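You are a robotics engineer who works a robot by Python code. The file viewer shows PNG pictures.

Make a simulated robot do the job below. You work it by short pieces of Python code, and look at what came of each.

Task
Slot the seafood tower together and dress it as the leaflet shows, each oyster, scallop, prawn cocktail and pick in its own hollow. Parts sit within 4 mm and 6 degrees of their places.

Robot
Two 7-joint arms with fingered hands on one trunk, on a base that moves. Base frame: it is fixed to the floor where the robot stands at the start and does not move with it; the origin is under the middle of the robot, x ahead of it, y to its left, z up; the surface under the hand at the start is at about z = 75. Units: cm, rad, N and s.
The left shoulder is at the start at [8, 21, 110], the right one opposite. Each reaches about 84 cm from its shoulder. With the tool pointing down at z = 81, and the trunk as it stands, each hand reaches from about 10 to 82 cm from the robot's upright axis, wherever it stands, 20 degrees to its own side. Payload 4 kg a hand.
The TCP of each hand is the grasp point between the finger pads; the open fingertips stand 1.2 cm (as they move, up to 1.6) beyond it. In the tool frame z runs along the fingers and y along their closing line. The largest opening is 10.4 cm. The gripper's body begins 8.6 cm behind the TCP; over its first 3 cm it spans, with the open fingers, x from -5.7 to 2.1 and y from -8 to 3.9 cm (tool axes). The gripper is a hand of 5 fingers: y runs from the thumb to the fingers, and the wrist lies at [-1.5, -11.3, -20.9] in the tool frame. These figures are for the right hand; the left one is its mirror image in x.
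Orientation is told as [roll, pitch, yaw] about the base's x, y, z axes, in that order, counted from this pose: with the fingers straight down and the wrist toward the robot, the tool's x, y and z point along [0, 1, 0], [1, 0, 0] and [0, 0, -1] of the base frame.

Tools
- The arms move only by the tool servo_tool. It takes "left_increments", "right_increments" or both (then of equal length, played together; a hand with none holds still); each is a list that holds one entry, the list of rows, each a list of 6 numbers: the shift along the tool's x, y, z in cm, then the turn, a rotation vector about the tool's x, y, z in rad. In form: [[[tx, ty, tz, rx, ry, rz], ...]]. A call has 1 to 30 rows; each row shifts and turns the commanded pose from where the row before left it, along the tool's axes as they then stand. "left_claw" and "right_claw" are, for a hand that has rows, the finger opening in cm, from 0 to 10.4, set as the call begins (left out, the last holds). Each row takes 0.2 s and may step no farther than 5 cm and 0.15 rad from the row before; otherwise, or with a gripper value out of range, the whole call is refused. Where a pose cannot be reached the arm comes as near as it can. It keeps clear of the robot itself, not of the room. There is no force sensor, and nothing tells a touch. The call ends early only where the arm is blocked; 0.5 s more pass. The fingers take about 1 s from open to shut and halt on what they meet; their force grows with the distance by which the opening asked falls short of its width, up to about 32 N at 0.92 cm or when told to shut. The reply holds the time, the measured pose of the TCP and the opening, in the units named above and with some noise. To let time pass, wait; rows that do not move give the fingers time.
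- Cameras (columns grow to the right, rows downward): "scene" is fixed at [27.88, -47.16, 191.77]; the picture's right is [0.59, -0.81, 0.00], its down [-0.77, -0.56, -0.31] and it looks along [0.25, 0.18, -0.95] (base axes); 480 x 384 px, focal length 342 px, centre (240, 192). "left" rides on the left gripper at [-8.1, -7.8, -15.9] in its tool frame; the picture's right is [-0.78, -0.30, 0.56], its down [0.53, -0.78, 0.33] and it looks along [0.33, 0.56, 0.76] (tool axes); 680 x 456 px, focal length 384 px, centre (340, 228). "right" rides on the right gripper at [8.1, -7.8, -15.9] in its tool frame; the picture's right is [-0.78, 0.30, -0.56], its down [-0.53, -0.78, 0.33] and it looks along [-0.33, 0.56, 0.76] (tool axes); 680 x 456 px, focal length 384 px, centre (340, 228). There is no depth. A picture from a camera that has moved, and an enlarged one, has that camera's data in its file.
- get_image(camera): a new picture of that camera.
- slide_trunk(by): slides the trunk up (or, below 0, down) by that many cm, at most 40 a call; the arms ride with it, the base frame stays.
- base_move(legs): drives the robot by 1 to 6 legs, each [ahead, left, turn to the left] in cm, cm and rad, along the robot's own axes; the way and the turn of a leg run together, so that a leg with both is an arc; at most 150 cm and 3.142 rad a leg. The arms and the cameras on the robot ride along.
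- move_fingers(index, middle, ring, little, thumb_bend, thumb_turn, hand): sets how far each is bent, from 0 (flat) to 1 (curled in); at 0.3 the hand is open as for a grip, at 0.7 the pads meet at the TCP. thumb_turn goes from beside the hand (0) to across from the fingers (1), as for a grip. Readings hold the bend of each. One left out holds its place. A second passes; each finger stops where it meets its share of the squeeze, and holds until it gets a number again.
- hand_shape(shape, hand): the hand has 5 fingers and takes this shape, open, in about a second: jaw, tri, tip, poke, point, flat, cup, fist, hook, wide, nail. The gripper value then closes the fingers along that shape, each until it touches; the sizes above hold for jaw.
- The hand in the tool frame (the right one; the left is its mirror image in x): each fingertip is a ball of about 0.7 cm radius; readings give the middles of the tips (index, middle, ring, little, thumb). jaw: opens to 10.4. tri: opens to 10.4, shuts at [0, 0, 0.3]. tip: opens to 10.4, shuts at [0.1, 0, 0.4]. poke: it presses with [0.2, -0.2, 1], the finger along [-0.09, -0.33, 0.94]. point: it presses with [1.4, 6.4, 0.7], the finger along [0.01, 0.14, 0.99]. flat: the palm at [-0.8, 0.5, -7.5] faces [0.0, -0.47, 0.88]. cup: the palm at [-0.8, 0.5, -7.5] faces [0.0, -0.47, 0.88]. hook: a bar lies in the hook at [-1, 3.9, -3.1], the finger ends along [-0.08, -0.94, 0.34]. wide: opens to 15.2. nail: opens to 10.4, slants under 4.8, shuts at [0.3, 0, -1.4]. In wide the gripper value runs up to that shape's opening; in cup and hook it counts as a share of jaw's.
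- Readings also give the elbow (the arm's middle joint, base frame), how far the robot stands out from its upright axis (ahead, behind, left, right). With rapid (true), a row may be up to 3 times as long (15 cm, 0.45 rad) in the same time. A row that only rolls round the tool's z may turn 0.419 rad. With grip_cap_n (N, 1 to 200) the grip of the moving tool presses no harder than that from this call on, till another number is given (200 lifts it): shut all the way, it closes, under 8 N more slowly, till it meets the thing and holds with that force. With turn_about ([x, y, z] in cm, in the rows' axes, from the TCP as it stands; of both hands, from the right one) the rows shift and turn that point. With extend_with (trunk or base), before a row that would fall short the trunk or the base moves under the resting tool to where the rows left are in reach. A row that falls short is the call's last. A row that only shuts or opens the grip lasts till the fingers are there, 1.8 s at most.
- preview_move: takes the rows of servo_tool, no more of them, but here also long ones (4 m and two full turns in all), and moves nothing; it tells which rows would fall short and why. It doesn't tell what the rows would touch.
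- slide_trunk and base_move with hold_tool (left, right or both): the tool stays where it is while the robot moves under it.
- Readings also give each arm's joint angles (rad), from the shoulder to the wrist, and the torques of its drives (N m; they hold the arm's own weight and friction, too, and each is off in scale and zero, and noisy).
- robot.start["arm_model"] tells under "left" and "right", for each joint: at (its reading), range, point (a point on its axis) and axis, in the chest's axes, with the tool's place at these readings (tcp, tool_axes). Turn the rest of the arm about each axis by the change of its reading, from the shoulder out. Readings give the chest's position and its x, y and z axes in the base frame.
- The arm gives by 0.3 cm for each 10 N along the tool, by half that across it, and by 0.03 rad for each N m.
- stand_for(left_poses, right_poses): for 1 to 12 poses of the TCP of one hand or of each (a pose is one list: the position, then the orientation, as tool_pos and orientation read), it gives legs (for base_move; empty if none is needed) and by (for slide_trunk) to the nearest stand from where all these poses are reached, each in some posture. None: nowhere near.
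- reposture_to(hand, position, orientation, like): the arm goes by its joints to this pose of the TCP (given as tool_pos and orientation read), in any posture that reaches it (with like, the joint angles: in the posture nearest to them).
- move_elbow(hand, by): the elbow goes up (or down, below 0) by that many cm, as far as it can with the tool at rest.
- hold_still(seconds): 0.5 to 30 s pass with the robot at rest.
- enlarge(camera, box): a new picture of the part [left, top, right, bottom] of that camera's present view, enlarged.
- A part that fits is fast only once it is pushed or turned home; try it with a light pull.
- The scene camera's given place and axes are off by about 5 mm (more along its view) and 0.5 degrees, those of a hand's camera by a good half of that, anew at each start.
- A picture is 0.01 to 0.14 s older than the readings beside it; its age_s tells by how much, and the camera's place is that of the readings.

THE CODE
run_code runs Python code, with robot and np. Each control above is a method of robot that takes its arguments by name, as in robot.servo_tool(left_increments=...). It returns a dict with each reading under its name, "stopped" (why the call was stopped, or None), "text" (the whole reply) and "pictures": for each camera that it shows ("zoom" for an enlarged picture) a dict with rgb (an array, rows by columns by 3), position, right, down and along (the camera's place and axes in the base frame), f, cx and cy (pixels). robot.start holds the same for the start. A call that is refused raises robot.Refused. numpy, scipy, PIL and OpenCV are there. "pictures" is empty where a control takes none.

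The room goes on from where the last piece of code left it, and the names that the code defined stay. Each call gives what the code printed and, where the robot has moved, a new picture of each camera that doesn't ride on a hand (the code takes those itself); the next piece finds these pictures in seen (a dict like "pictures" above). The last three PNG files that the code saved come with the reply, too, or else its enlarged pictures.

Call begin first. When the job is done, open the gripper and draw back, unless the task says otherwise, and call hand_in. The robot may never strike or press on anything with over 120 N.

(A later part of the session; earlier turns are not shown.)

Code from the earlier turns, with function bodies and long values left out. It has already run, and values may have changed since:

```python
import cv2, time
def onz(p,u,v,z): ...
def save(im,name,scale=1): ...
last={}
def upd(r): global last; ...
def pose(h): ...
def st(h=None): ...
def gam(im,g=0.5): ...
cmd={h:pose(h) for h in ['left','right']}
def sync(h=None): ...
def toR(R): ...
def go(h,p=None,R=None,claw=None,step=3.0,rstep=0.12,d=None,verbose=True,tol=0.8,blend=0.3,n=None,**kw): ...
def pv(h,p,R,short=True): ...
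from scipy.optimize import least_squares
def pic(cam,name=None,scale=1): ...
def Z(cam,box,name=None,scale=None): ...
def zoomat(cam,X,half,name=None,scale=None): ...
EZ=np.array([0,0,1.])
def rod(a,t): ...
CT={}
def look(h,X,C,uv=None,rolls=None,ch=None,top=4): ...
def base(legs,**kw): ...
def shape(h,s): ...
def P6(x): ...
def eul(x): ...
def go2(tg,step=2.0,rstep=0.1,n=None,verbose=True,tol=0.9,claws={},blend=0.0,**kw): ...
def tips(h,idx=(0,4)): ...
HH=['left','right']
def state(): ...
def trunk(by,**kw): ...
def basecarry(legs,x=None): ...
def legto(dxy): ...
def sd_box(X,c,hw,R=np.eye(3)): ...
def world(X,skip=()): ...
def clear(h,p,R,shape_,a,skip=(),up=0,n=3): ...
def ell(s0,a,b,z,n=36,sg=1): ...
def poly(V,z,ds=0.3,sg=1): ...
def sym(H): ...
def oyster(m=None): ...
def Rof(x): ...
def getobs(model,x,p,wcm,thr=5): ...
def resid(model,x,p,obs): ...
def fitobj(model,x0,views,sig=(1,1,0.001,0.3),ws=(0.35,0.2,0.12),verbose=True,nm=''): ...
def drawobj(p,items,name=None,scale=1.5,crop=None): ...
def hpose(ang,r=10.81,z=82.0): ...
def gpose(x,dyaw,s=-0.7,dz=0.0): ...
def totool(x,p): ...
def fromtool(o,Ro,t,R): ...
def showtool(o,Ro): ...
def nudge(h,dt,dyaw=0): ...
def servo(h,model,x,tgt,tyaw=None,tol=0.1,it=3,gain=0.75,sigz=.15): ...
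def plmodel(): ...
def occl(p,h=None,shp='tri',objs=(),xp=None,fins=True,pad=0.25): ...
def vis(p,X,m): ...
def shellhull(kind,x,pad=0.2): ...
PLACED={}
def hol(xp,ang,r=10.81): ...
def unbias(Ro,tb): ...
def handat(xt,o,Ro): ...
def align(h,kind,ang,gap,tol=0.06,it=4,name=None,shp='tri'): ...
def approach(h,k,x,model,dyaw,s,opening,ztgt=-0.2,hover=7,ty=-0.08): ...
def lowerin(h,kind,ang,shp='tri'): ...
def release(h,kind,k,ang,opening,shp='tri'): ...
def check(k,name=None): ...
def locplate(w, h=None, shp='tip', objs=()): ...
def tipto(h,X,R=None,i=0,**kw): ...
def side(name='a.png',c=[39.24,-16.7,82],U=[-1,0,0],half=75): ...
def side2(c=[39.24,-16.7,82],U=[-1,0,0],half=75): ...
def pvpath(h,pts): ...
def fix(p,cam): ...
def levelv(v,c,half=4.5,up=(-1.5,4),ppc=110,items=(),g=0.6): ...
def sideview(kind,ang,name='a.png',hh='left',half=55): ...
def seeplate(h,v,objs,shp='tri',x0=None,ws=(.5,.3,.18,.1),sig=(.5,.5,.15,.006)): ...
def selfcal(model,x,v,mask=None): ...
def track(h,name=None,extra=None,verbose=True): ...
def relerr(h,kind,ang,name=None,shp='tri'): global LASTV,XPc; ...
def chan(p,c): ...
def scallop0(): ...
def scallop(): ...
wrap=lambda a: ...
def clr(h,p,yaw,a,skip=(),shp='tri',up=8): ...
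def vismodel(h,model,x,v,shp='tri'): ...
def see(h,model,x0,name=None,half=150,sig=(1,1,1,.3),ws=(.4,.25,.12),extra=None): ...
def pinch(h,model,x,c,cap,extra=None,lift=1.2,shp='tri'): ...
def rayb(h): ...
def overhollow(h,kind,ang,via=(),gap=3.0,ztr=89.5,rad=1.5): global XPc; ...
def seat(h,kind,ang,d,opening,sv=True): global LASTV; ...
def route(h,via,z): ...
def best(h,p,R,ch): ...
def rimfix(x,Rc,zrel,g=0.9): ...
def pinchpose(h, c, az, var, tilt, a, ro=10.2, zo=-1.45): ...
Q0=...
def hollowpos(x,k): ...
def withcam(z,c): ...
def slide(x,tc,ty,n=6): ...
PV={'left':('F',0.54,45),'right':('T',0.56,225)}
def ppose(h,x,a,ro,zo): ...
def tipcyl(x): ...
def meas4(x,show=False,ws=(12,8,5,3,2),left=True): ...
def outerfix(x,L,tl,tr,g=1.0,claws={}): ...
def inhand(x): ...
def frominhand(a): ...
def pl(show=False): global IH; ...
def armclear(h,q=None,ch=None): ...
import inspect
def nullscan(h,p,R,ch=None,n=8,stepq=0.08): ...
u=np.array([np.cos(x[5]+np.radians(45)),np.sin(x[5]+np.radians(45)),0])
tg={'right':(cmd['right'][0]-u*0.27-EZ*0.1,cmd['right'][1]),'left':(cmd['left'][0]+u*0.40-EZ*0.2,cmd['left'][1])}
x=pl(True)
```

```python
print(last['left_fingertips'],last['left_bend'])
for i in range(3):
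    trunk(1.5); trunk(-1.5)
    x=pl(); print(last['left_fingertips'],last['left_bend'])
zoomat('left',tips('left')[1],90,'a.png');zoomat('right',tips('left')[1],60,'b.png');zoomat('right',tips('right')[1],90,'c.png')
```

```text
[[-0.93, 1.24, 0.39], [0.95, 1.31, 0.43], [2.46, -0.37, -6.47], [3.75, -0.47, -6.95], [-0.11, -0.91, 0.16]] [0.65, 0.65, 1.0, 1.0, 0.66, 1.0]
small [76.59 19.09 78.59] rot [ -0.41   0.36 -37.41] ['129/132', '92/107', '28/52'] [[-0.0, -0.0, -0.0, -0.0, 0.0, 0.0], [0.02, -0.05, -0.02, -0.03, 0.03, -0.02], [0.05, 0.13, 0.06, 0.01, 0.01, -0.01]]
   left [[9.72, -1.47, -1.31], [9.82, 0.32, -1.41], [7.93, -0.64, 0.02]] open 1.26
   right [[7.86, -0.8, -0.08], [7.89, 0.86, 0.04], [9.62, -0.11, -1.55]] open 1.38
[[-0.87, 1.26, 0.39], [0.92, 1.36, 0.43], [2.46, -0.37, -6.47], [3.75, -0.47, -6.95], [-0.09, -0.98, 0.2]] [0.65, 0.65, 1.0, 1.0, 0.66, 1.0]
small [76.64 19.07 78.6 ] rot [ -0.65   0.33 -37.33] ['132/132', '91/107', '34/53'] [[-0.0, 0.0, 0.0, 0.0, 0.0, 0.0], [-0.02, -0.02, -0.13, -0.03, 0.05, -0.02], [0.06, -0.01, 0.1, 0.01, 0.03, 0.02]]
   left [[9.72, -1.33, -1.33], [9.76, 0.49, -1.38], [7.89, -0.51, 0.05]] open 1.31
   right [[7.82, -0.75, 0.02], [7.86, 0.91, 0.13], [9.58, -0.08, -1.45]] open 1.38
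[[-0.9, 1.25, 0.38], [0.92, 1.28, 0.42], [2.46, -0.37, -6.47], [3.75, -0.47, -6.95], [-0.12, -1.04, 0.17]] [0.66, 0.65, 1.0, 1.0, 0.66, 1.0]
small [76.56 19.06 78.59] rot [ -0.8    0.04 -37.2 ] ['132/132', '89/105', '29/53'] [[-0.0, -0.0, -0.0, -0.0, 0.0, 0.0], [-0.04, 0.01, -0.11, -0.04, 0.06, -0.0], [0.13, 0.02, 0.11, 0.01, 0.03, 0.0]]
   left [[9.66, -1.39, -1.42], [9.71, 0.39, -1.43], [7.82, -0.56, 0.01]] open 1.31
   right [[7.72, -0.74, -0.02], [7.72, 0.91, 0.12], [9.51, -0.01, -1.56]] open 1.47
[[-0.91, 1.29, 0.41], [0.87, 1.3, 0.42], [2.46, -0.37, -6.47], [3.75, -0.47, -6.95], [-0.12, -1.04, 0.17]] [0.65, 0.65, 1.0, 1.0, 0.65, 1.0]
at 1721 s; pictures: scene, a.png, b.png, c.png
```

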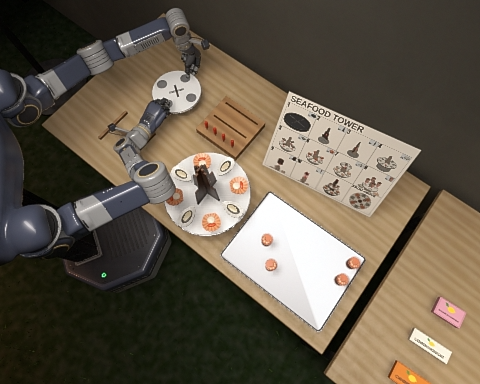

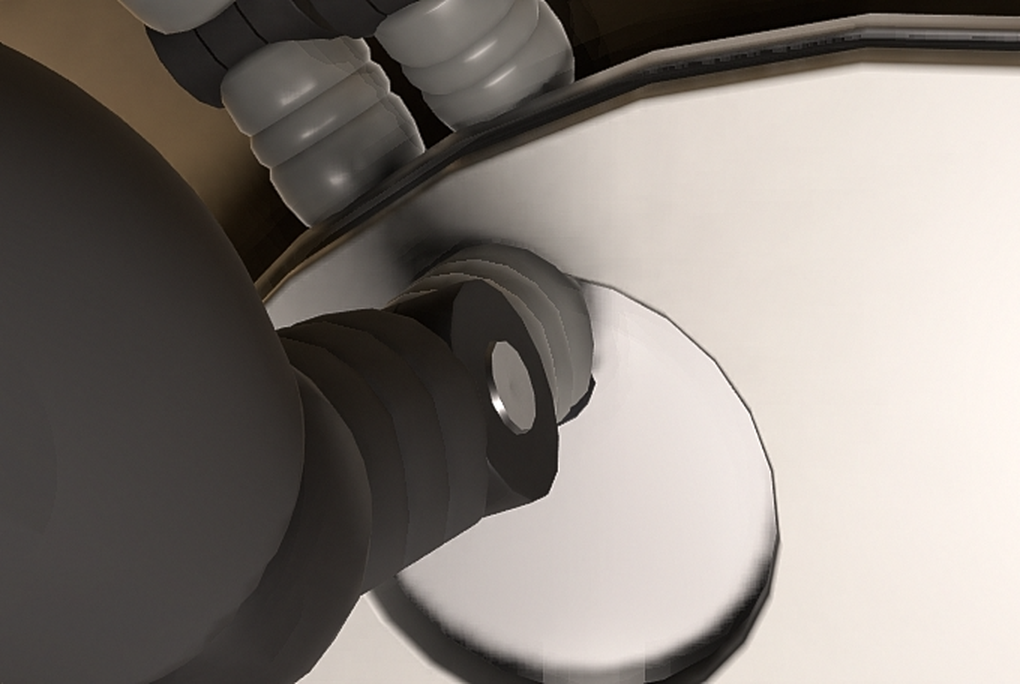

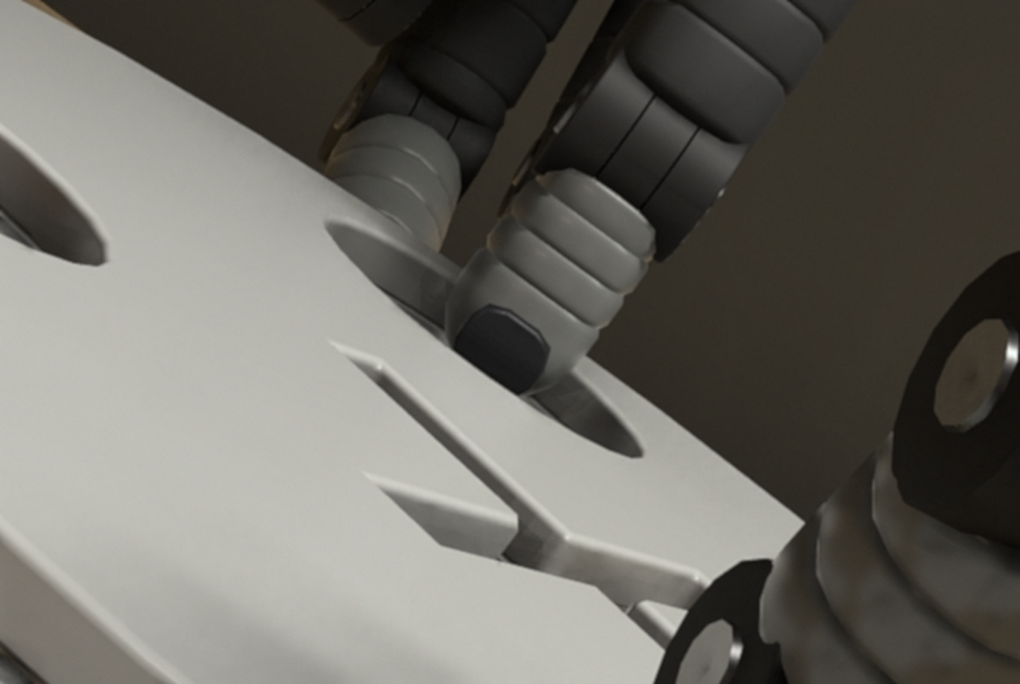

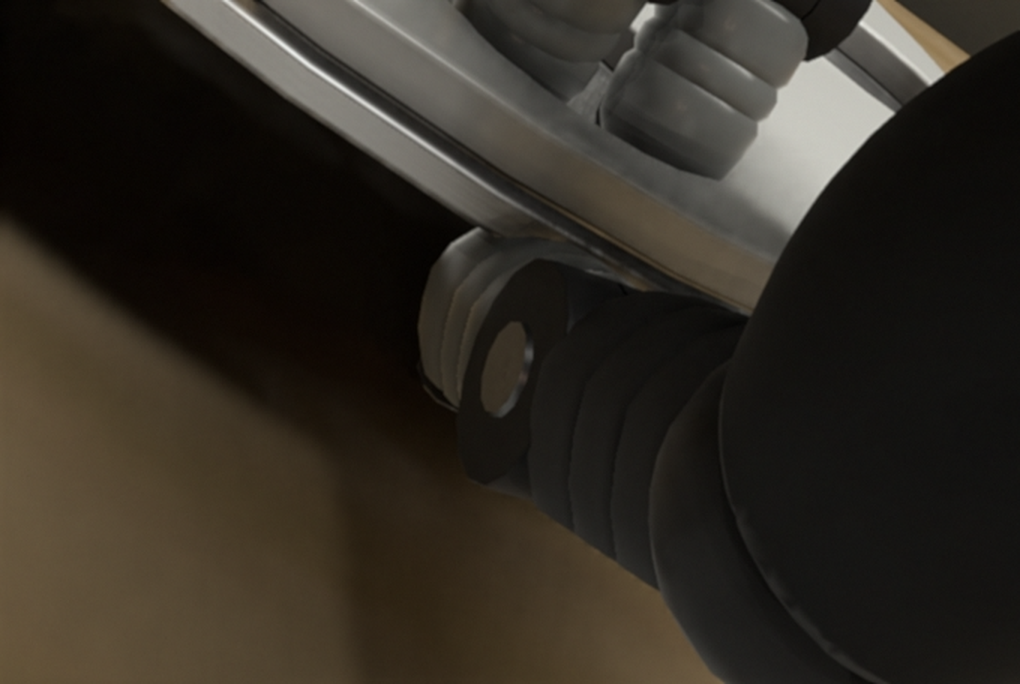

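```python
def gripok(x):
    t,Q=P6(x); ok=True
    for h in HH:
        L=(tips(h,(0,1,4))-t)@Q@rod(EZ,np.radians(PV[h][2]))
        o=L[:2].mean(0) if h=='left' else L[2]
        ok&=(o[0]<10.05) and (o[2]<-1.1) and (1.0<last[h+'_opening']<1.75)
    return ok
for dz in (2,3,4):
    trunk(dz); x=pl()
    if not gripok(x): print('CHECK'); break
print(x)
```

```text
small [76.55 19.04 80.57] rot [ -0.86   0.07 -37.5 ] ['129/130', '90/106', '32/54'] [[-0.0, -0.0, 0.0, -0.0, -0.0, -0.0], [0.0, 0.12, -0.05, -0.05, 0.04, 0.0], [-0.0, -0.02, 0.04, 0.0, 0.01, 0.04]]
   left [[9.81, -1.21, -1.33], [9.97, 0.49, -1.34], [7.95, -0.53, 0.12]] open 1.3
   right [[7.77, -0.62, -0.07], [7.86, 0.92, 0.17], [9.56, 0.12, -1.62]] open 1.48
small [76.58 19.02 83.53] rot [ -0.74  -0.   -37.31] ['130/130', '92/107', '31/54'] [[-0.0, -0.0, -0.0, -0.0, 0.0, 0.0], [0.03, 0.01, -0.09, -0.05, 0.06, -0.02], [0.03, 0.05, 0.09, 0.0, 0.02, 0.02]]
   left [[9.77, -1.27, -1.41], [9.87, 0.29, -1.38], [7.92, -0.59, 0.05]] open 1.35
   right [[7.81, -0.74, -0.03], [7.83, 0.88, 0.17], [9.61, -0.0, -1.57]] open 1.48
small [76.58 19.06 87.51] rot [ -0.75   0.03 -37.26] ['128/128', '93/108', '31/55'] [[0.0, -0.0, 0.0, -0.0, -0.0, -0.0], [-0.02, 0.0, -0.06, -0.04, 0.04, -0.0], [0.01, 0.05, 0.03, -0.0, 0.01, 0.01]]
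   left [[9.78, -1.28, -1.33], [9.89, 0.29, -1.3], [7.93, -0.59, 0.13]] open 1.36
   right [[7.67, -0.73, -0.09], [7.69, 0.89, 0.12], [9.46, 0.01, -1.63]] open 1.48
[76.58 19.06 87.51 -0.01  0.   -0.65]
at 1724 s; pictures: scene, 2505_zoom.png, 2510_zoom.png, 2515_zoom.png
```

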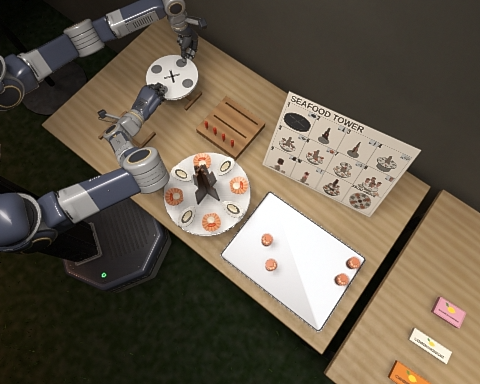

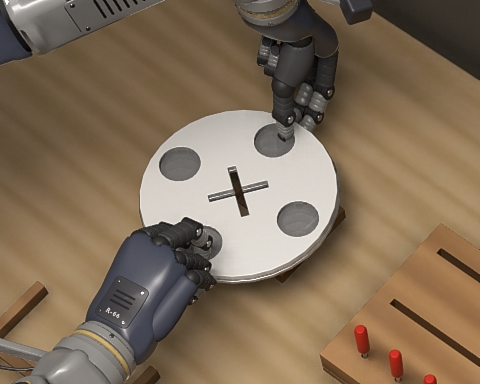

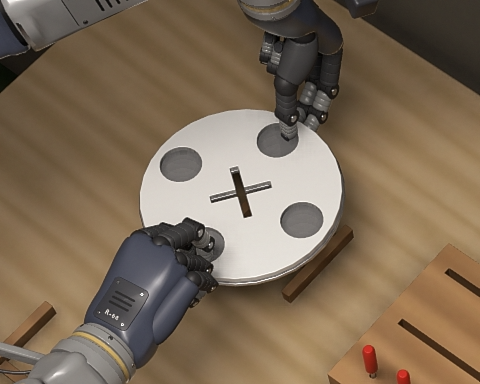

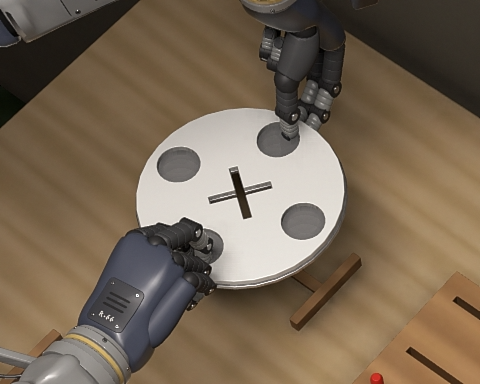

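```python
for dz in (5,5,5,5):
    trunk(dz); x=pl()
    if not gripok(x): print('CHECK'); break
print(x,last['chest position'])
x=pl(True)
```

```text
small [76.57 19.09 92.5 ] rot [ -0.85   0.16 -37.34] ['126/130', '94/107', '32/54'] [[-0.0, 0.0, 0.0, 0.0, -0.0, 0.0], [-0.02, -0.07, -0.1, -0.05, 0.05, -0.03], [0.06, 0.01, 0.03, 0.01, 0.01, 0.03]]
   left [[9.74, -1.23, -1.32], [9.85, 0.33, -1.28], [7.88, -0.55, 0.13]] open 1.34
   right [[7.72, -0.8, -0.03], [7.74, 0.82, 0.17], [9.51, -0.06, -1.58]] open 1.48
small [76.68 19.08 97.49] rot [ -0.96   0.21 -37.18] ['127/129', '95/107', '29/53'] [[0.0, -0.0, 0.0, -0.0, -0.0, -0.0], [-0.04, 0.01, -0.09, -0.04, 0.06, -0.0], [-0.07, 0.09, 0.04, 0.01, 0.0, -0.0]]
   left [[9.87, -1.35, -1.33], [9.98, 0.22, -1.3], [8.01, -0.66, 0.12]] open 1.34
   right [[7.64, -0.71, -0.07], [7.66, 0.91, 0.13], [9.43, 0.02, -1.62]] open 1.5
small [ 76.61  19.07 102.5 ] rot [ -0.72   0.12 -37.57] ['126/132', '91/108', '33/55'] [[0.0, -0.0, 0.0, 0.0, -0.0, -0.0], [-0.06, -0.02, -0.12, -0.03, 0.04, -0.0], [0.03, 0.05, 0.07, 0.0, 0.02, 0.02]]
   left [[9.76, -1.25, -1.37], [9.86, 0.32, -1.34], [7.9, -0.57, 0.09]] open 1.34
   right [[7.6, -0.74, -0.04], [7.62, 0.88, 0.17], [9.48, -0.11, -1.62]] open 1.51
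small [ 76.6   19.07 107.47] rot [ -0.79   0.25 -37.57] ['122/131', '89/107', '32/54'] [[-0.0, 0.0, 0.0, 0.0, -0.0, 0.0], [0.02, -0.05, -0.08, -0.04, 0.08, -0.02], [0.04, -0.0, 0.02, -0.01, 0.02, 0.03]]
   left [[9.9, -1.31, -1.4], [9.83, 0.53, -1.33], [7.84, -0.57, 0.16]] open 1.33
   right [[7.8, -0.81, -0.04], [7.82, 0.81, 0.16], [9.68, -0.18, -1.62]] open 1.51
[ 76.6   19.07 107.47  -0.01   0.01  -0.66] [16.5, 25.39, 133.06]
small [ 76.6   19.08 107.46] rot [ -0.79   0.26 -37.58] ['121/131', '89/106', '30/54'] [[-0.0, 0.0, 0.0, 0.0, -0.0, 0.0], [0.02, -0.05, -0.08, -0.04, 0.08, -0.02], [0.04, -0.0, 0.02, -0.01, 0.02, 0.03]]
   left [[9.9, -1.31, -1.39], [9.82, 0.53, -1.33], [7.84, -0.57, 0.16]] open 1.33
   right [[7.81, -0.81, -0.04], [7.82, 0.81, 0.17], [9.68, -0.17, -1.62]] open 1.51
at 1729 s; pictures: scene, a.png, b.png, c.png
```

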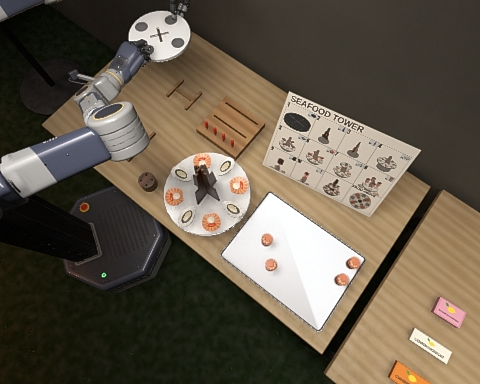

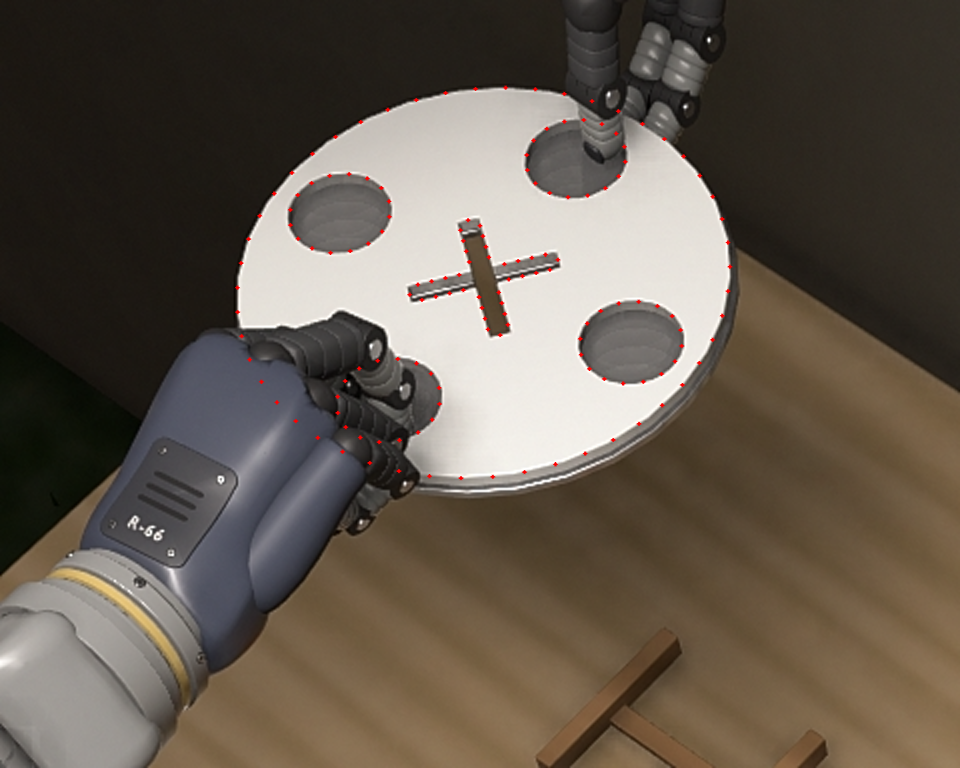

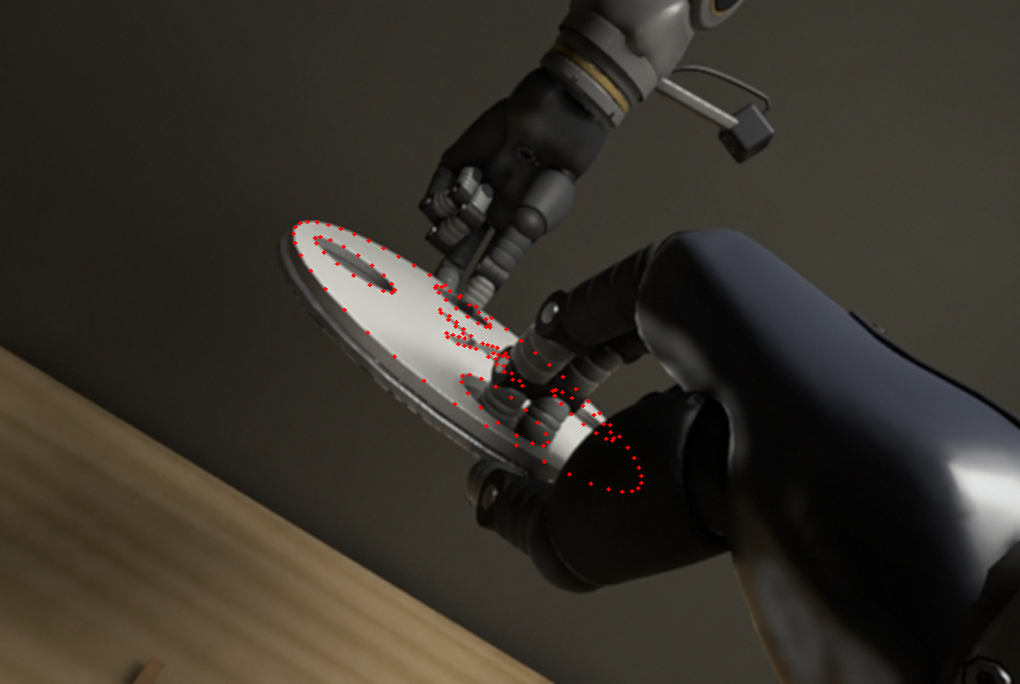

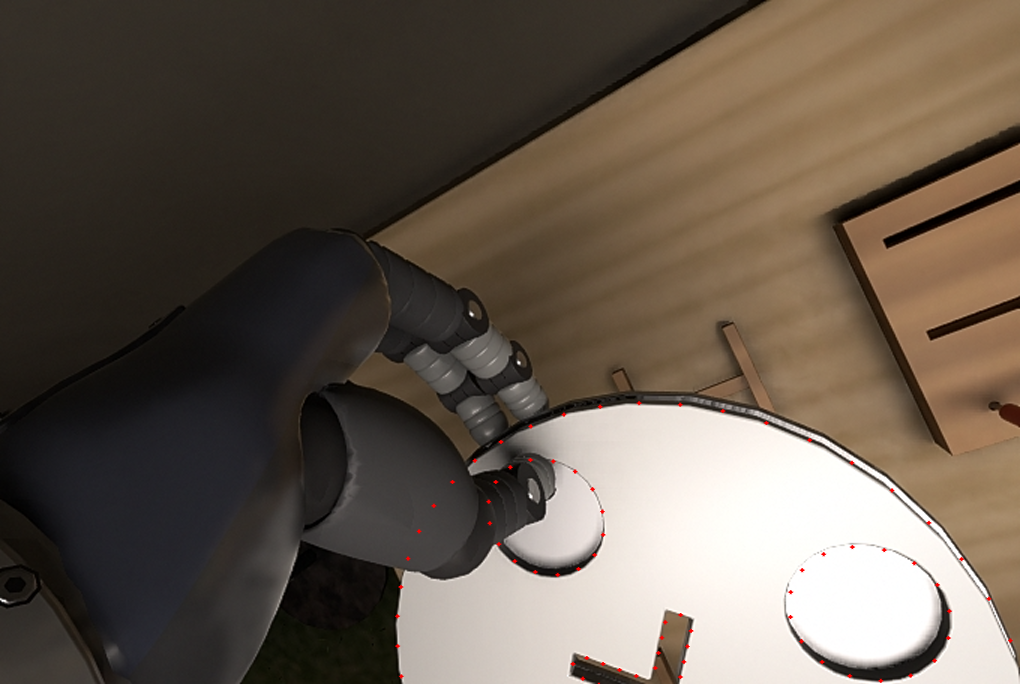

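```python
for i in range(2):
    x=basecarry(legto([-8.5,0]),x); x=pl()
    if not gripok(x): print('CHECK'); break
else:
  for th in (0.1,0.19,0.19,0.19):
    b=np.array(last['robot x, y, heading']); P=rod(EZ,-b[2])@np.r_[x[:2]-b[:2],0]
    x=basecarry([[float(P[1]*th),float(-P[0]*th),th]],x); x=pl()
    if not gripok(x): print('CHECK'); break
print(x,eul(x))
```

```text
base [ 7.76 25.64 -0.55] moved [-8.35  0.02  0.08]
small [ 68.17  19.21 107.62] rot [ -0.93   0.31 -37.36] ['125/130', '90/106', '31/53'] [[-0.0, -0.0, -0.0, -0.0, 0.0, -0.0], [-0.01, 0.09, -0.04, -0.01, 0.04, 0.02], [0.05, 0.08, 0.14, -0.0, 0.04, -0.02]]
   left [[9.93, -1.42, -1.48], [9.86, 0.43, -1.42], [7.84, -0.62, 0.04]] open 1.22
   right [[7.71, -0.66, -0.1], [7.72, 0.96, 0.1], [9.58, -0.03, -1.68]] open 1.45
base [-1.13 25.67 -0.55] moved [-8.65  0.18  0.05]
small [ 59.51  19.36 107.61] rot [ -0.8    0.22 -37.31] ['126/132', '91/108', '31/53'] [[0.0, -0.0, 0.0, -0.0, -0.0, -0.0], [-0.01, 0.06, -0.05, -0.02, 0.06, 0.01], [-0.0, 0.0, 0.05, -0.0, 0.02, 0.01]]
   left [[10.02, -1.25, -1.36], [10.02, 0.42, -1.33], [7.89, -0.57, 0.15]] open 1.39
   right [[7.75, -0.68, -0.08], [7.77, 0.94, 0.13], [9.58, -0.01, -1.61]] open 1.4
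base [-1.36 19.66 -0.44] moved [-0.11  0.19  0.03]
small [ 59.23  19.65 107.85] rot [  1.48   2.72 -30.41] ['7/9', '11/16', '4/8'] [[0.0, 0.0, 0.0, 0.0, -0.0, -0.0], [-0.01, 0.01, -0.04, -0.0, 0.0, 0.0], [-0.08, -0.03, -0.01, 0.0, -0.0, 0.0]]
   left [[9.87, -1.78, -1.4], [9.96, -0.1, -1.44], [7.63, -0.76, 0.03]] open 0.96
   right [[7.55, -0.79, -0.29], [7.49, 0.97, -0.17], [9.4, 0.1, -1.85]] open 0.92
CHECK
[ 59.23  19.65 107.85   0.04   0.04  -0.53] [  1.48   2.72 -30.41]
at 1736 s; pictures: scene, 2547_zoom.png, 2553_zoom.png, 2559_zoom.png
```

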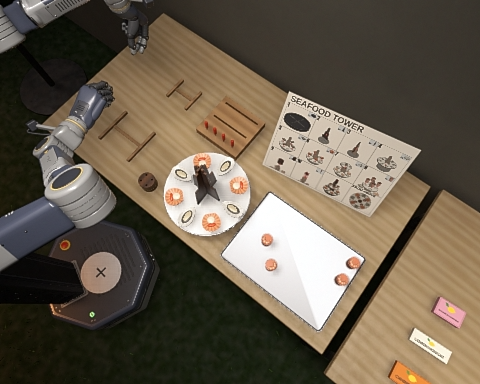

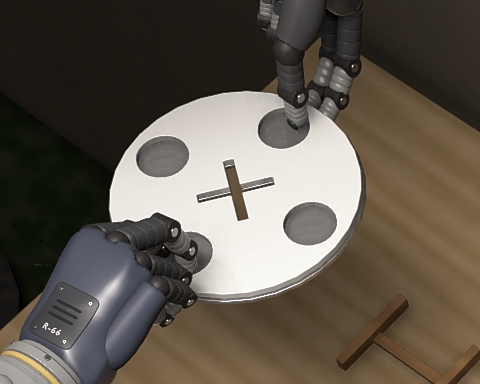

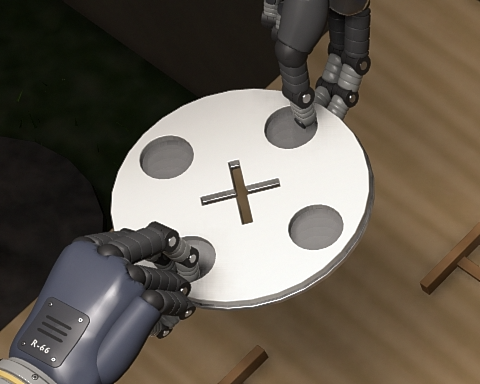

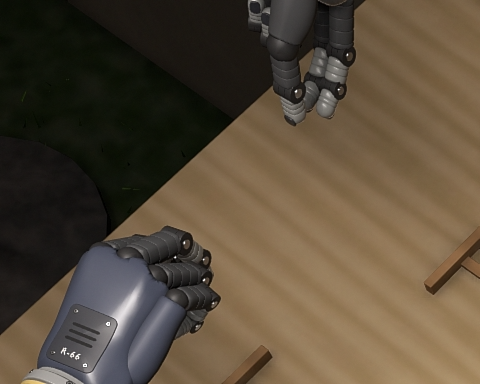

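```python
Z('scene',[50,222,170,330],'a.png'); Z('scene',[80,70,280,245],'b.png',2.5); Z('scene',[75,250,127,294],'c.png')
print(last['text'])
for k in PLACED:
    try: check(k)
    except Exception as e: print(k,e)
Z('scene',[50,222,170,330],'a.png'); Z('scene',[80,70,280,245],'b.png',2.5); Z('scene',[75,250,127,294],'c.png')
```

```text
time_s: 1736.3
left_tool_pos: [68.12, 21.2, 107.23]
left_orientation: [-0.004, 0.562, 0.216]
left_opening: 0.96
left_shape: tri
left_bend: [0.65, 0.66, 0.95, 0.96, 0.66, 1.0]
left_fingertips: [[-0.94, 1.3, 0.4], [0.75, 1.29, 0.34], [2.45, -0.71, -5.59], [3.58, -0.8, -6.23], [-0.08, -1.42, 0.31]]
left_joint angles: [0.497, 1.339, -0.96, 0.663, 0.887, -1.665, 0.695]
left_joint torques: [-2.53, 17.58, 1.06, 2.5, -0.15, 0.38, -0.27]
left_elbow: [43.74, 38.48, 125.13]
right_tool_pos: [50.87, 17.43, 107.18]
right_orientation: [0.0, -0.758, 0.213]
right_opening: 0.92
right_shape: tri
right_bend: [0.67, 0.66, 0.96, 0.97, 0.67, 1.0]
right_fingertips: [[0.89, 1.13, 0.34], [-0.87, 1.25, 0.41], [-2.42, -0.71, -5.64], [-3.7, -0.77, -6.34], [0.01, -1.29, 0.22]]
right_joint angles: [-0.164, 1.51, -2.215, 1.574, -0.215, -1.117, 2.206]
right_joint torques: [0.98, 13.13, 4.61, 0.42, -1.1, -0.6, -0.07]
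right_elbow: [25.3, -12.62, 132.43]
trunk travel left (down, up): [-70.7, 13.3]
robot x, y, heading: [-1.36, 19.66, -0.444]
stands out: [69.5, 27.0, 43.8, 28.2]
chest position: [-0.85, 19.44, 133.29]
chest axes: [[0.9029, -0.4298, -0.0031], [0.4298, 0.9029, -0.0014], [0.0034, -0.0001, 1.0]]
O3 off [-0.06 -0.02] yaw 2.3
O2 off [ 0.06 -0.02] yaw 1.2
O4 off [-0.06 -0.05] yaw 2.7
O1 off [0.04 0.04] yaw -1.9
S2 off [0.08 0.02] yaw -0.9
S3 off [-0.15  0.06] yaw -1.2
S1 off [-0.07  0.  ] yaw 0.1
S4 off [ 0.11 -0.05] yaw -1.1
at 1736 s; pictures: a.png, b.png, c.png
```

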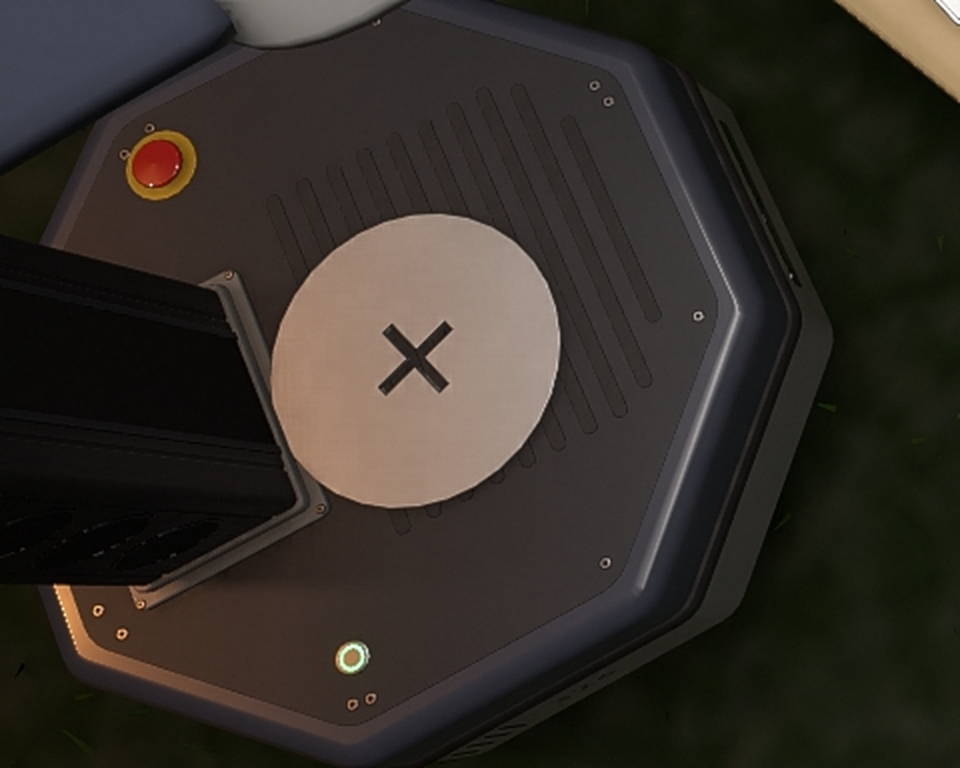

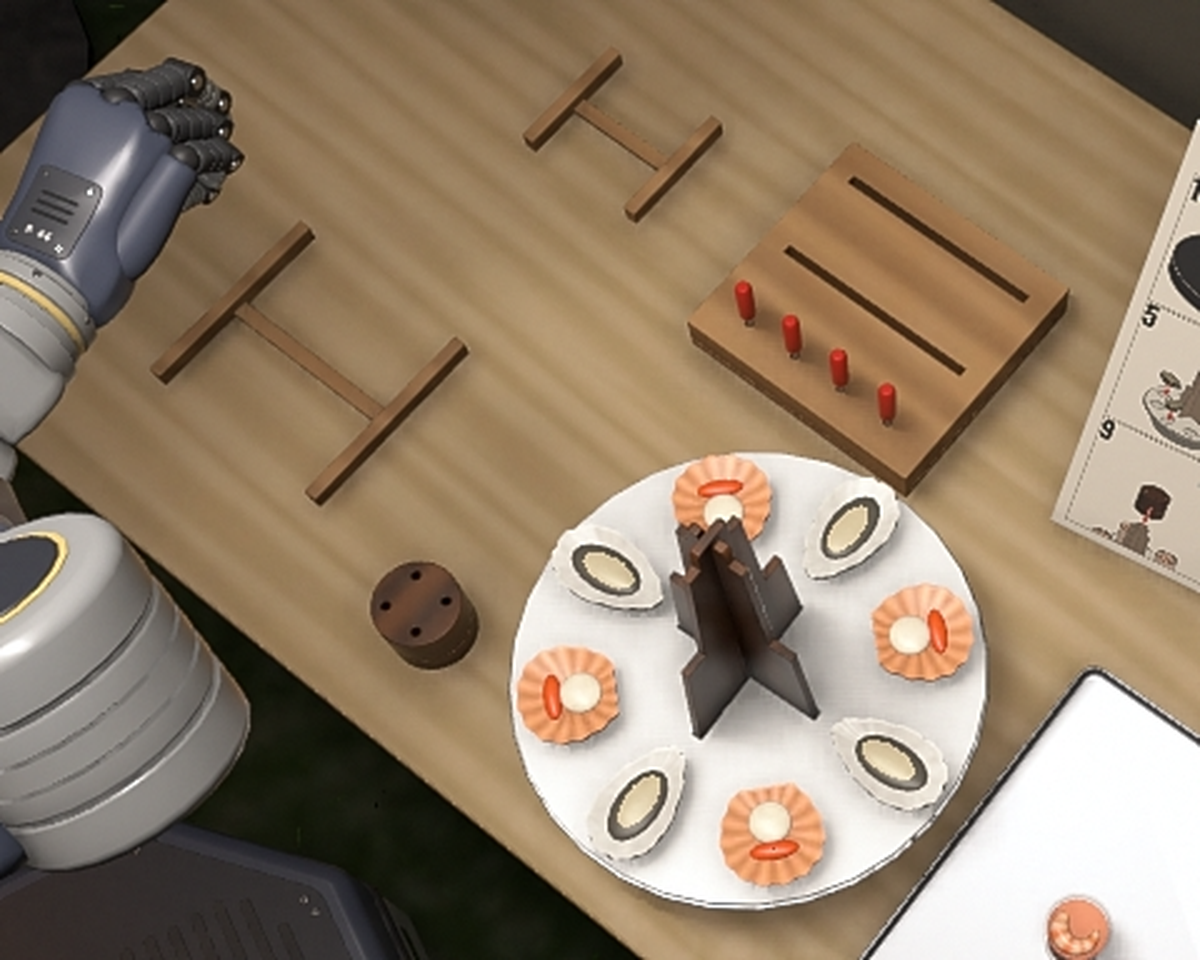

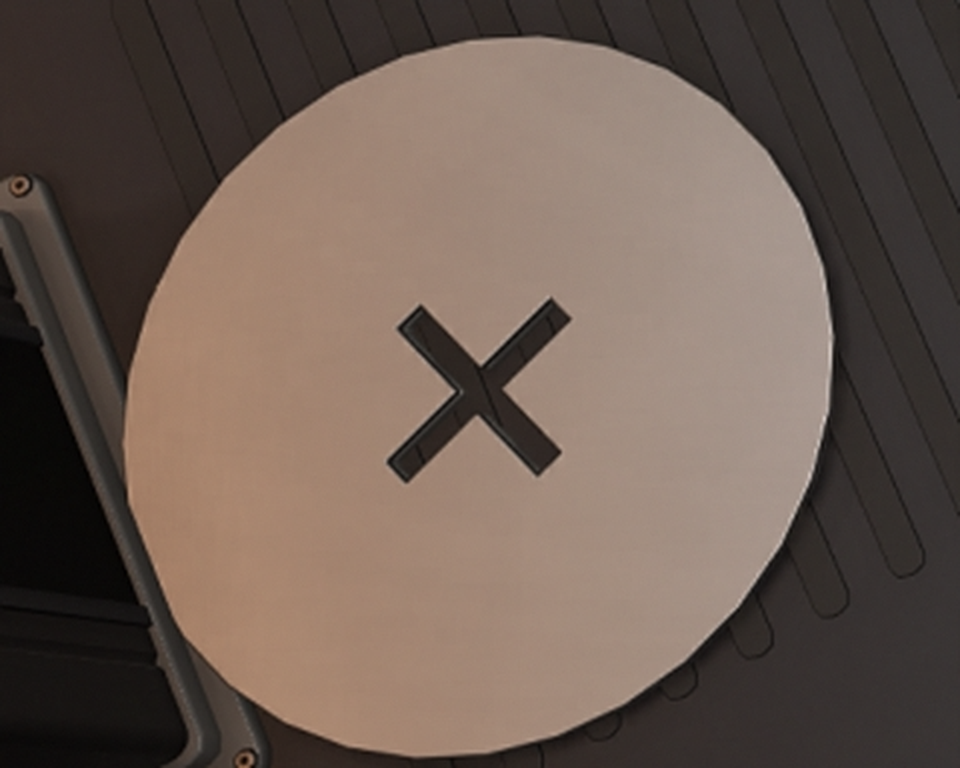

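```python
zs=Z('scene',[75,250,127,294])
im=zs['rgb'].astype(float); g=im[...,0]
m=(cv2.GaussianBlur(g,(0,0),0.8)>105).astype(np.uint8)
m=cv2.morphologyEx(m,cv2.MORPH_OPEN,np.ones((5,5)))
cs,_=cv2.findContours(m,cv2.RETR_EXTERNAL,cv2.CHAIN_APPROX_NONE); c=max(cs,key=cv2.contourArea)[:,0].astype(float)+0.5
print(zs['rgb'].shape,cv2.fitEllipse(c.astype(np.float32)))
def rays(p,uv):
    d=p['along'][None]+(uv[:,:1]-p['cx'])/p['f']*p['right'][None]+(uv[:,1:]-p['cy'])/p['f']*p['down'][None]; return d/np.linalg.norm(d,axis=1)[:,None]
D=rays(zs,c[::5]); o=zs['position']
def rs(v,r):
    n=rod(np.array([1.,0,0]),v[3])@rod(np.array([0,1.,0]),v[4])@EZ; P=o+D*((v[:3]-o)@n/(D@n))[:,None]; return np.linalg.norm(P-v[:3],axis=1)-r
b=np.array(last['robot x, y, heading'])
tob=lambda P:rod(EZ,-b[2])@(np.array(P)-[b[0],b[1],0])
for r in (9.41,9.65):
  for a0 in ((0,0),(0.5,0),(-0.5,0),(0,0.5),(0,-0.5)):
    s=least_squares(rs,[*onz(zs,240,192,35),*a0],args=(r,),loss='soft_l1',f_scale=0.05); n=rod(np.array([1.,0,0]),s.x[3])@rod(np.array([0,1.,0]),s.x[4])@EZ
    print(r,s.x[:3],'robot frame',tob(s.x[:3]),'n',rod(EZ,-b[2])@n,round(s.cost,3))
za=Z('scene',[50,222,170,330])
for nm,uv in dict(fl1=(229,274),fl2=(321,509),fl3=(140,603),estop=(160,165),green=(352,657),s1=(594,85),s2=(698,316),s3=(605,563),s4=(370,699),c1=(745,305),c2=(640,590),c3=(350,745),c4=(635,60),c5=(75,655)).items():
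    print(nm,[tob(onz(za,uv[0]/2,uv[1]/2,z)).round(1).tolist() for z in (20,25,30)])
print(za['rgb'].shape)
```

```text
(384, 480, 3) ((239.3072509765625, 198.3535614013672), (332.57550048828125, 377.785888671875), 41.45526885986328)
9.41 [ 0.78 14.89 27.88] robot frame [ 3.98 -3.39 27.88] n [ 0. -0.  1.] 0.07
9.41 [ 0.9  14.6  27.75] robot frame [ 4.22 -3.6  27.75] n [ 0.53 -0.46  0.71] 0.067
9.41 [ 0.78 14.89 27.88] robot frame [ 3.98 -3.39 27.88] n [ 0. -0.  1.] 0.07
9.41 [ 0.78 14.89 27.88] robot frame [ 3.98 -3.39 27.88] n [ 0. -0.  1.] 0.07
9.41 [ 0.78 14.89 27.88] robot frame [ 3.98 -3.39 27.88] n [ 0. -0.  1.] 0.07
9.65 [ 0.23 16.17 23.57] robot frame [ 2.93 -2.47 23.57] n [ 0.53 -0.46  0.71] 0.07
9.65 [ 0.23 16.17 23.57] robot frame [ 2.93 -2.47 23.57] n [ 0.53 -0.46  0.71] 0.07
9.65 [ 0.1  16.48 23.71] robot frame [ 2.68 -2.25 23.71] n [ 0. -0.  1.] 0.073
9.65 [ 0.1  16.48 23.71] robot frame [ 2.68 -2.25 23.71] n [ 0. -0.  1.] 0.073
9.65 [ 0.1  16.48 23.71] robot frame [ 2.68 -2.25 23.71] n [ 0. -0.  1.] 0.073
fl1 [[-7.8, 10.4, 20.0], [-6.0, 8.7, 25.0], [-4.1, 7.0, 30.0]]
fl2 [[-7.8, -7.5, 20.0], [-6.0, -8.7, 25.0], [-4.2, -9.9, 30.0]]
fl3 [[-20.6, -7.4, 20.0], [-18.4, -8.6, 25.0], [-16.2, -9.7, 30.0]]
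estop [[-9.4, 20.1, 20.0], [-7.6, 18.1, 25.0], [-5.7, 16.1, 30.0]]
green [[-9.4, -17.4, 20.0], [-7.5, -18.3, 25.0], [-5.6, -19.2, 30.0]]
s1 [[19.8, 10.5, 20.0], [20.8, 8.8, 25.0], [21.8, 7.1, 30.0]]
s2 [[19.8, -8.0, 20.0], [20.8, -9.2, 25.0], [21.8, -10.4, 30.0]]
s3 [[7.7, -20.0, 20.0], [9.1, -20.9, 25.0], [10.5, -21.7, 30.0]]
s4 [[-9.3, -20.5, 20.0], [-7.4, -21.3, 25.0], [-5.5, -22.1, 30.0]]
c1 [[23.0, -8.9, 20.0], [23.9, -10.1, 25.0], [24.8, -11.2, 30.0]]
c2 [[9.1, -22.8, 20.0], [10.5, -23.5, 25.0], [11.8, -24.3, 30.0]]
c3 [[-11.5, -22.5, 20.0], [-9.5, -23.3, 25.0], [-7.6, -24.0, 30.0]]
c4 [[23.1, 10.8, 20.0], [24.0, 9.1, 25.0], [24.9, 7.3, 30.0]]
c5 [[-25.5, -8.4, 20.0], [-23.2, -9.6, 25.0], [-20.9, -10.7, 30.0]]
(384, 480, 3)
at 1736 s; pictures: 2585_zoom.png, 2586_zoom.png
```

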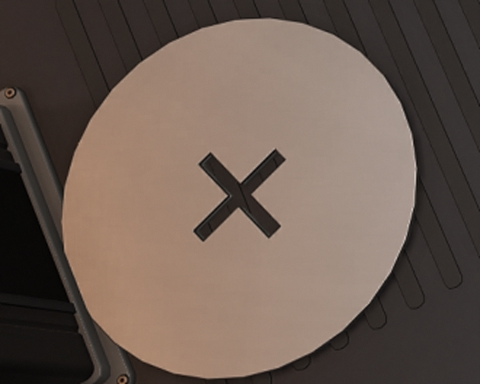

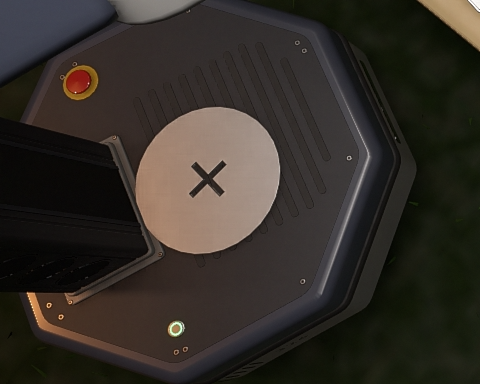

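```python
ps=pic('scene')
for uv in ((0,0),(0,100),(0,200),(0,300),(0,384),(100,384),(200,384),(300,384)): print(uv,onz(ps,*uv,25),onz(ps,*uv,0))
save(gam(ps['rgb'],0.5),'a.png',2.5)
print(Q0)
print(robot.start['arm_model']['left'])
shape_src=inspect.getsource(shape); print(shape_src); print(CT)
```

```text
(0, 0) [ 87.07 184.01  25.  ] [ 96.02 218.72   0.  ]
(0, 100) [ 37.08 128.01  25.  ] [ 38.53 154.31   0.  ]
(0, 200) [-3.26 82.82 25.  ] [ -7.86 102.33   0.  ]
(0, 300) [-36.49  45.58  25.  ] [-46.08  59.51  -0.  ]
(0, 384) [-60.2   19.02  25.  ] [-73.35  28.96   0.  ]
(100, 384) [-34.76 -16.23  25.  ] [-44.1  -11.58   0.  ]
(200, 384) [ -9.39 -51.39  25.  ] [-14.92 -52.02   0.  ]
(300, 384) [ 15.91 -86.47  25.  ] [ 14.19 -92.36   0.  ]
{'left': [[0.9, 0.9, -1.0, 0.6, 1.5, -1.0, 0], [1.2, 1.2, -1.5, 0.8, 1.9, -0.8, 0.3], [0.5, 0.5, 0, 0.8, 0, -1, 0], [0.5, 1.3, -1.5, 1.0, 1.5, -1.2, 2.0], [0.3, 1.2, -1.2, 1.0, 0, -1.2, 1.5], [0.5, 1.2, -1.2, 1.0, 1.5, -1.5, -2]], 'right': [[1.2, 0.9, -1.2, 1.6, 1.3, -1.0, 0], [1.0, 0.5, -0.5, 1.8, 0.5, -1.2, 0.5], [1.4, 1.2, -1.8, 1.6, 1.5, -0.5, 0.5], [0.0, 1.2, -1.5, 1.3, 0, -1.2, 2.3], [0.5, 1.2, -1.2, 1.0, 1.5, -1.5, -2], [0.3, 1.3, -1.5, 1.2, 1.4, -1.4, 2.0]]}
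{'at': [-0.23702, 1.64201, -0.90914, 1.25262, 0.68818, -2.01446, 1.06954], 'range': [[-1.8675, 1.8675], [-1.15192, 2.16421], [-2.56563, 2.56563], [0.03491, 2.56563], [-2.86234, 2.86234], [-2.00713, 2.00713], [-3.00197, 3.00197]], 'point': [[7.72, 21.19, 6.99], [7.74, 21.18, -0.01], [16.47, 19.07, 0.66], [37.28, 15.67, 0.98], [36.12, 8.04, 7.04], [37.87, -8.09, 19.4], [42.1, -8.1, 13.83]], 'axis': [[-0.0024, 0.0016, 1.0], [-0.2347, -0.9721, 0.001], [-0.9694, 0.234, -0.0737], [-0.0879, -0.6117, -0.7862], [-0.0857, 0.791, -0.6058], [-0.6983, -0.4814, -0.5298], [-0.6051, 0.0015, 0.7962]], 'slides': [False, False, False, False, False, False, False], 'tcp': [49.3, -9.63, -1.47], 'tool_axes': [[0.0001, 1.0, -0.0019], [1.0, -0.0001, 0.0041], [0.0041, -0.0019, -1.0]]}
{'left': array([[ -7.95,  -7.82, -15.72],
       [ -0.78,  -0.3 ,   0.55],
       [  0.54,  -0.77,   0.34],
       [  0.33,   0.56,   0.76]]), 'right': array([[  8.01,  -7.49, -15.57],
       [ -0.77,   0.3 ,  -0.55],
       [ -0.54,  -0.77,   0.33],
       [ -0.33,   0.55,   0.76]])}
at 1736 s; pictures: a.png
```

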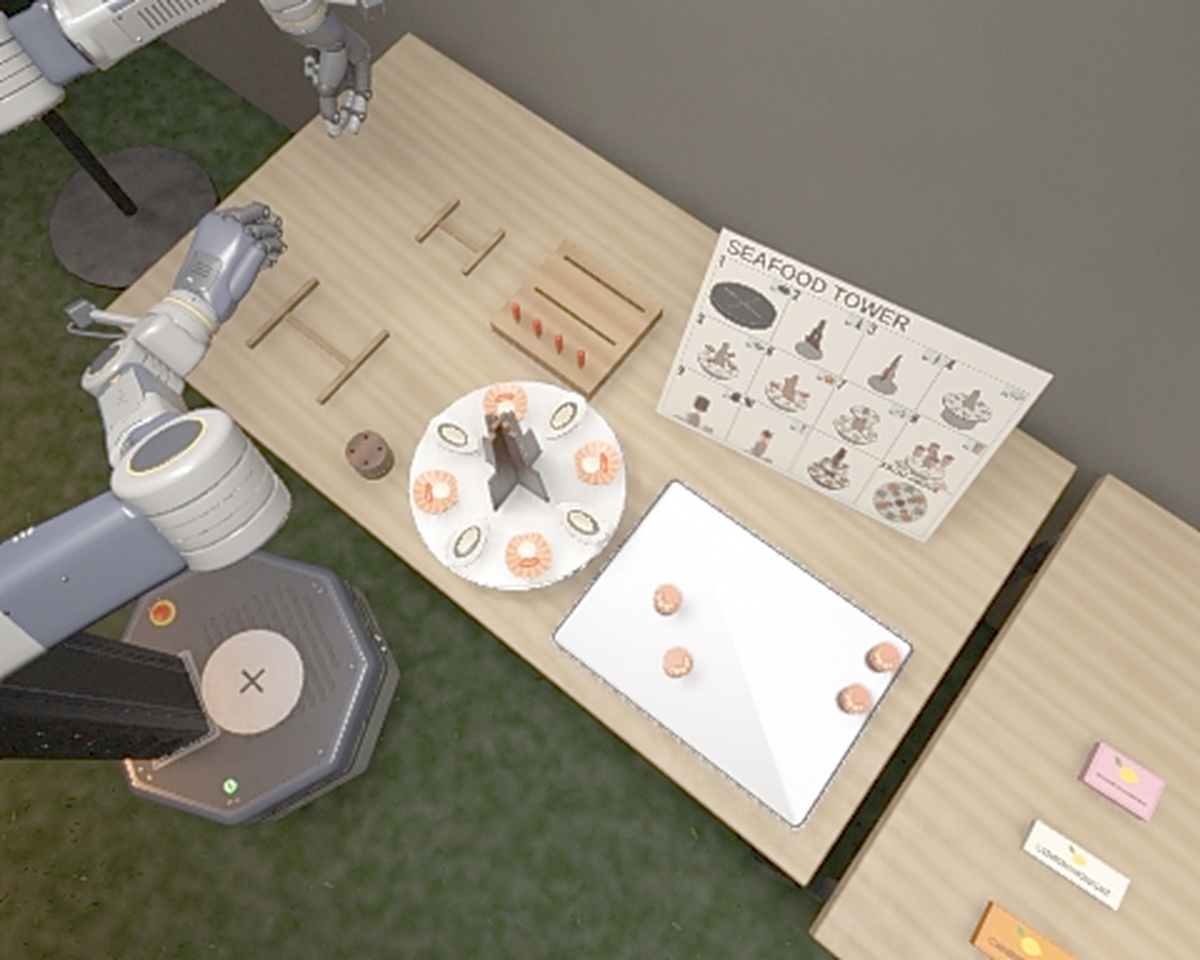

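```python
def bpose(): return np.array(last['robot x, y, heading'])
def Wp(p): b=bpose(); return rod(EZ,b[2])@np.array(p,float)+[b[0],b[1],0]
def WR(rpy): return rod(EZ,bpose()[2])@toR(rpy)
def Bp(P): b=bpose(); return rod(EZ,-b[2])@(np.array(P,float)-[b[0],b[1],0])
sync()
print(Bp(pose('left')[0]),Bp(pose('right')[0]))
print(pv('left',Wp([52,30,110]),WR([0,0,0])))
go('left',Wp([52,30,110]),WR([0,0,0]),claw=6)
c=look('right',[-90,-20,30],Wp([35,-50,120]),uv=(260,120))
```

```text
[ 62.08  31.24 107.23] [ 48.12  20.42 107.18]
True
left at [ 58.45  24.21 109.75] err [-0.03 -0.2  -0.25] rerr [-0.02 -0.05 -0.17] open 6.11
1.0 tcp [  2.35 -33.24 103.62] rpy [ 0.25 -0.08  2.71] q [ 1.23  1.76 -2.18  1.66 -1.39  1.72  0.38] elb [ -7.55 -31.61 140.03] wr [ 16.88 -32.64 122.53]
1.0 tcp [  2.7  -34.86 102.86] rpy [ 0.39 -0.04  2.57] q [ 1.19  1.71 -2.19  1.59 -1.42  1.73  0.56] elb [ -6.42 -32.03 138.75] wr [ 17.93 -33.53 121.17]
1.01 tcp [ -4.78 -29.6  112.27] rpy [-0.72  0.19 -2.61] q [ 1.53  2.   -2.09  1.73  1.86 -1.82  1.85] elb [-15.01 -26.65 146.82] wr [  8.49 -36.5  130.85]
1.01 tcp [  2.81 -36.61 102.34] rpy [0.53 0.02 2.43] q [ 1.16  1.67 -2.2   1.51 -1.45  1.74  0.73] elb [ -5.44 -32.33 137.58] wr [ 18.8  -34.73 119.94]
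at 1739 s; pictures: scene
```

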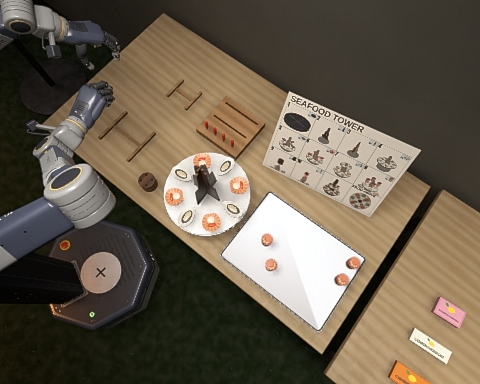

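```python
go('left',d=[0,0,5])
pr=Wp([45,-15,114]); print(pv('right',pr,WR([0,-0.2,0.3])))
go('right',d=[0,0,6]); go('right',pr,WR([0,-0.2,0.3]),claw=6)
base(legto([-10,0])); base(legto([-10,0]))
base([[0,0,-0.3]]); base([[0,0,-0.3]]); base([[0,0,-0.25]])
pic('right','a.png',1.3); pic('left','b.png',1.3); st()
```

```text
left at [ 58.46  24.35 114.95] err [-0.01 -0.    0.03] rerr [ 0.03  0.07 -0.06] open 6.11
True
right at [ 50.74  17.51 112.92] err [-0.13  0.08 -0.26] rerr [-0.07  0.1   0.08] open 0.93
right at [ 32.94 -13.36 113.65] err [ 0.11 -0.14 -0.35] rerr [0.06 0.05 0.01] open 6.18
base [-11.36, 19.39, -0.442] [-11.54, 19.43, 133.1]
base [-21.84, 19.3, -0.444] [-21.84, 19.54, 133.04]
base [-21.88, 19.76, -0.747] [-21.56, 19.47, 133.09]
base [-21.71, 19.47, -1.054] [-21.63, 19.37, 133.11]
base [-21.88, 19.47, -1.288] [-21.66, 19.32, 133.11]
left pos [21.17, -22.15, 114.99] rpy [0.0, -0.002, -1.296] open 6.11 q [1.045, 1.098, -1.016, 1.801, 0.864, -1.578, 0.4] elb [26.25, 12.55, 118.56]
right pos [-23.73, -27.85, 113.69] rpy [0.001, -0.2, -0.994] open 6.18 q [0.927, 0.745, -1.107, 2.232, 0.585, -1.569, 0.396] elb [-53.14, -8.43, 110.53]
at 1753 s; pictures: scene, a.png, b.png
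```

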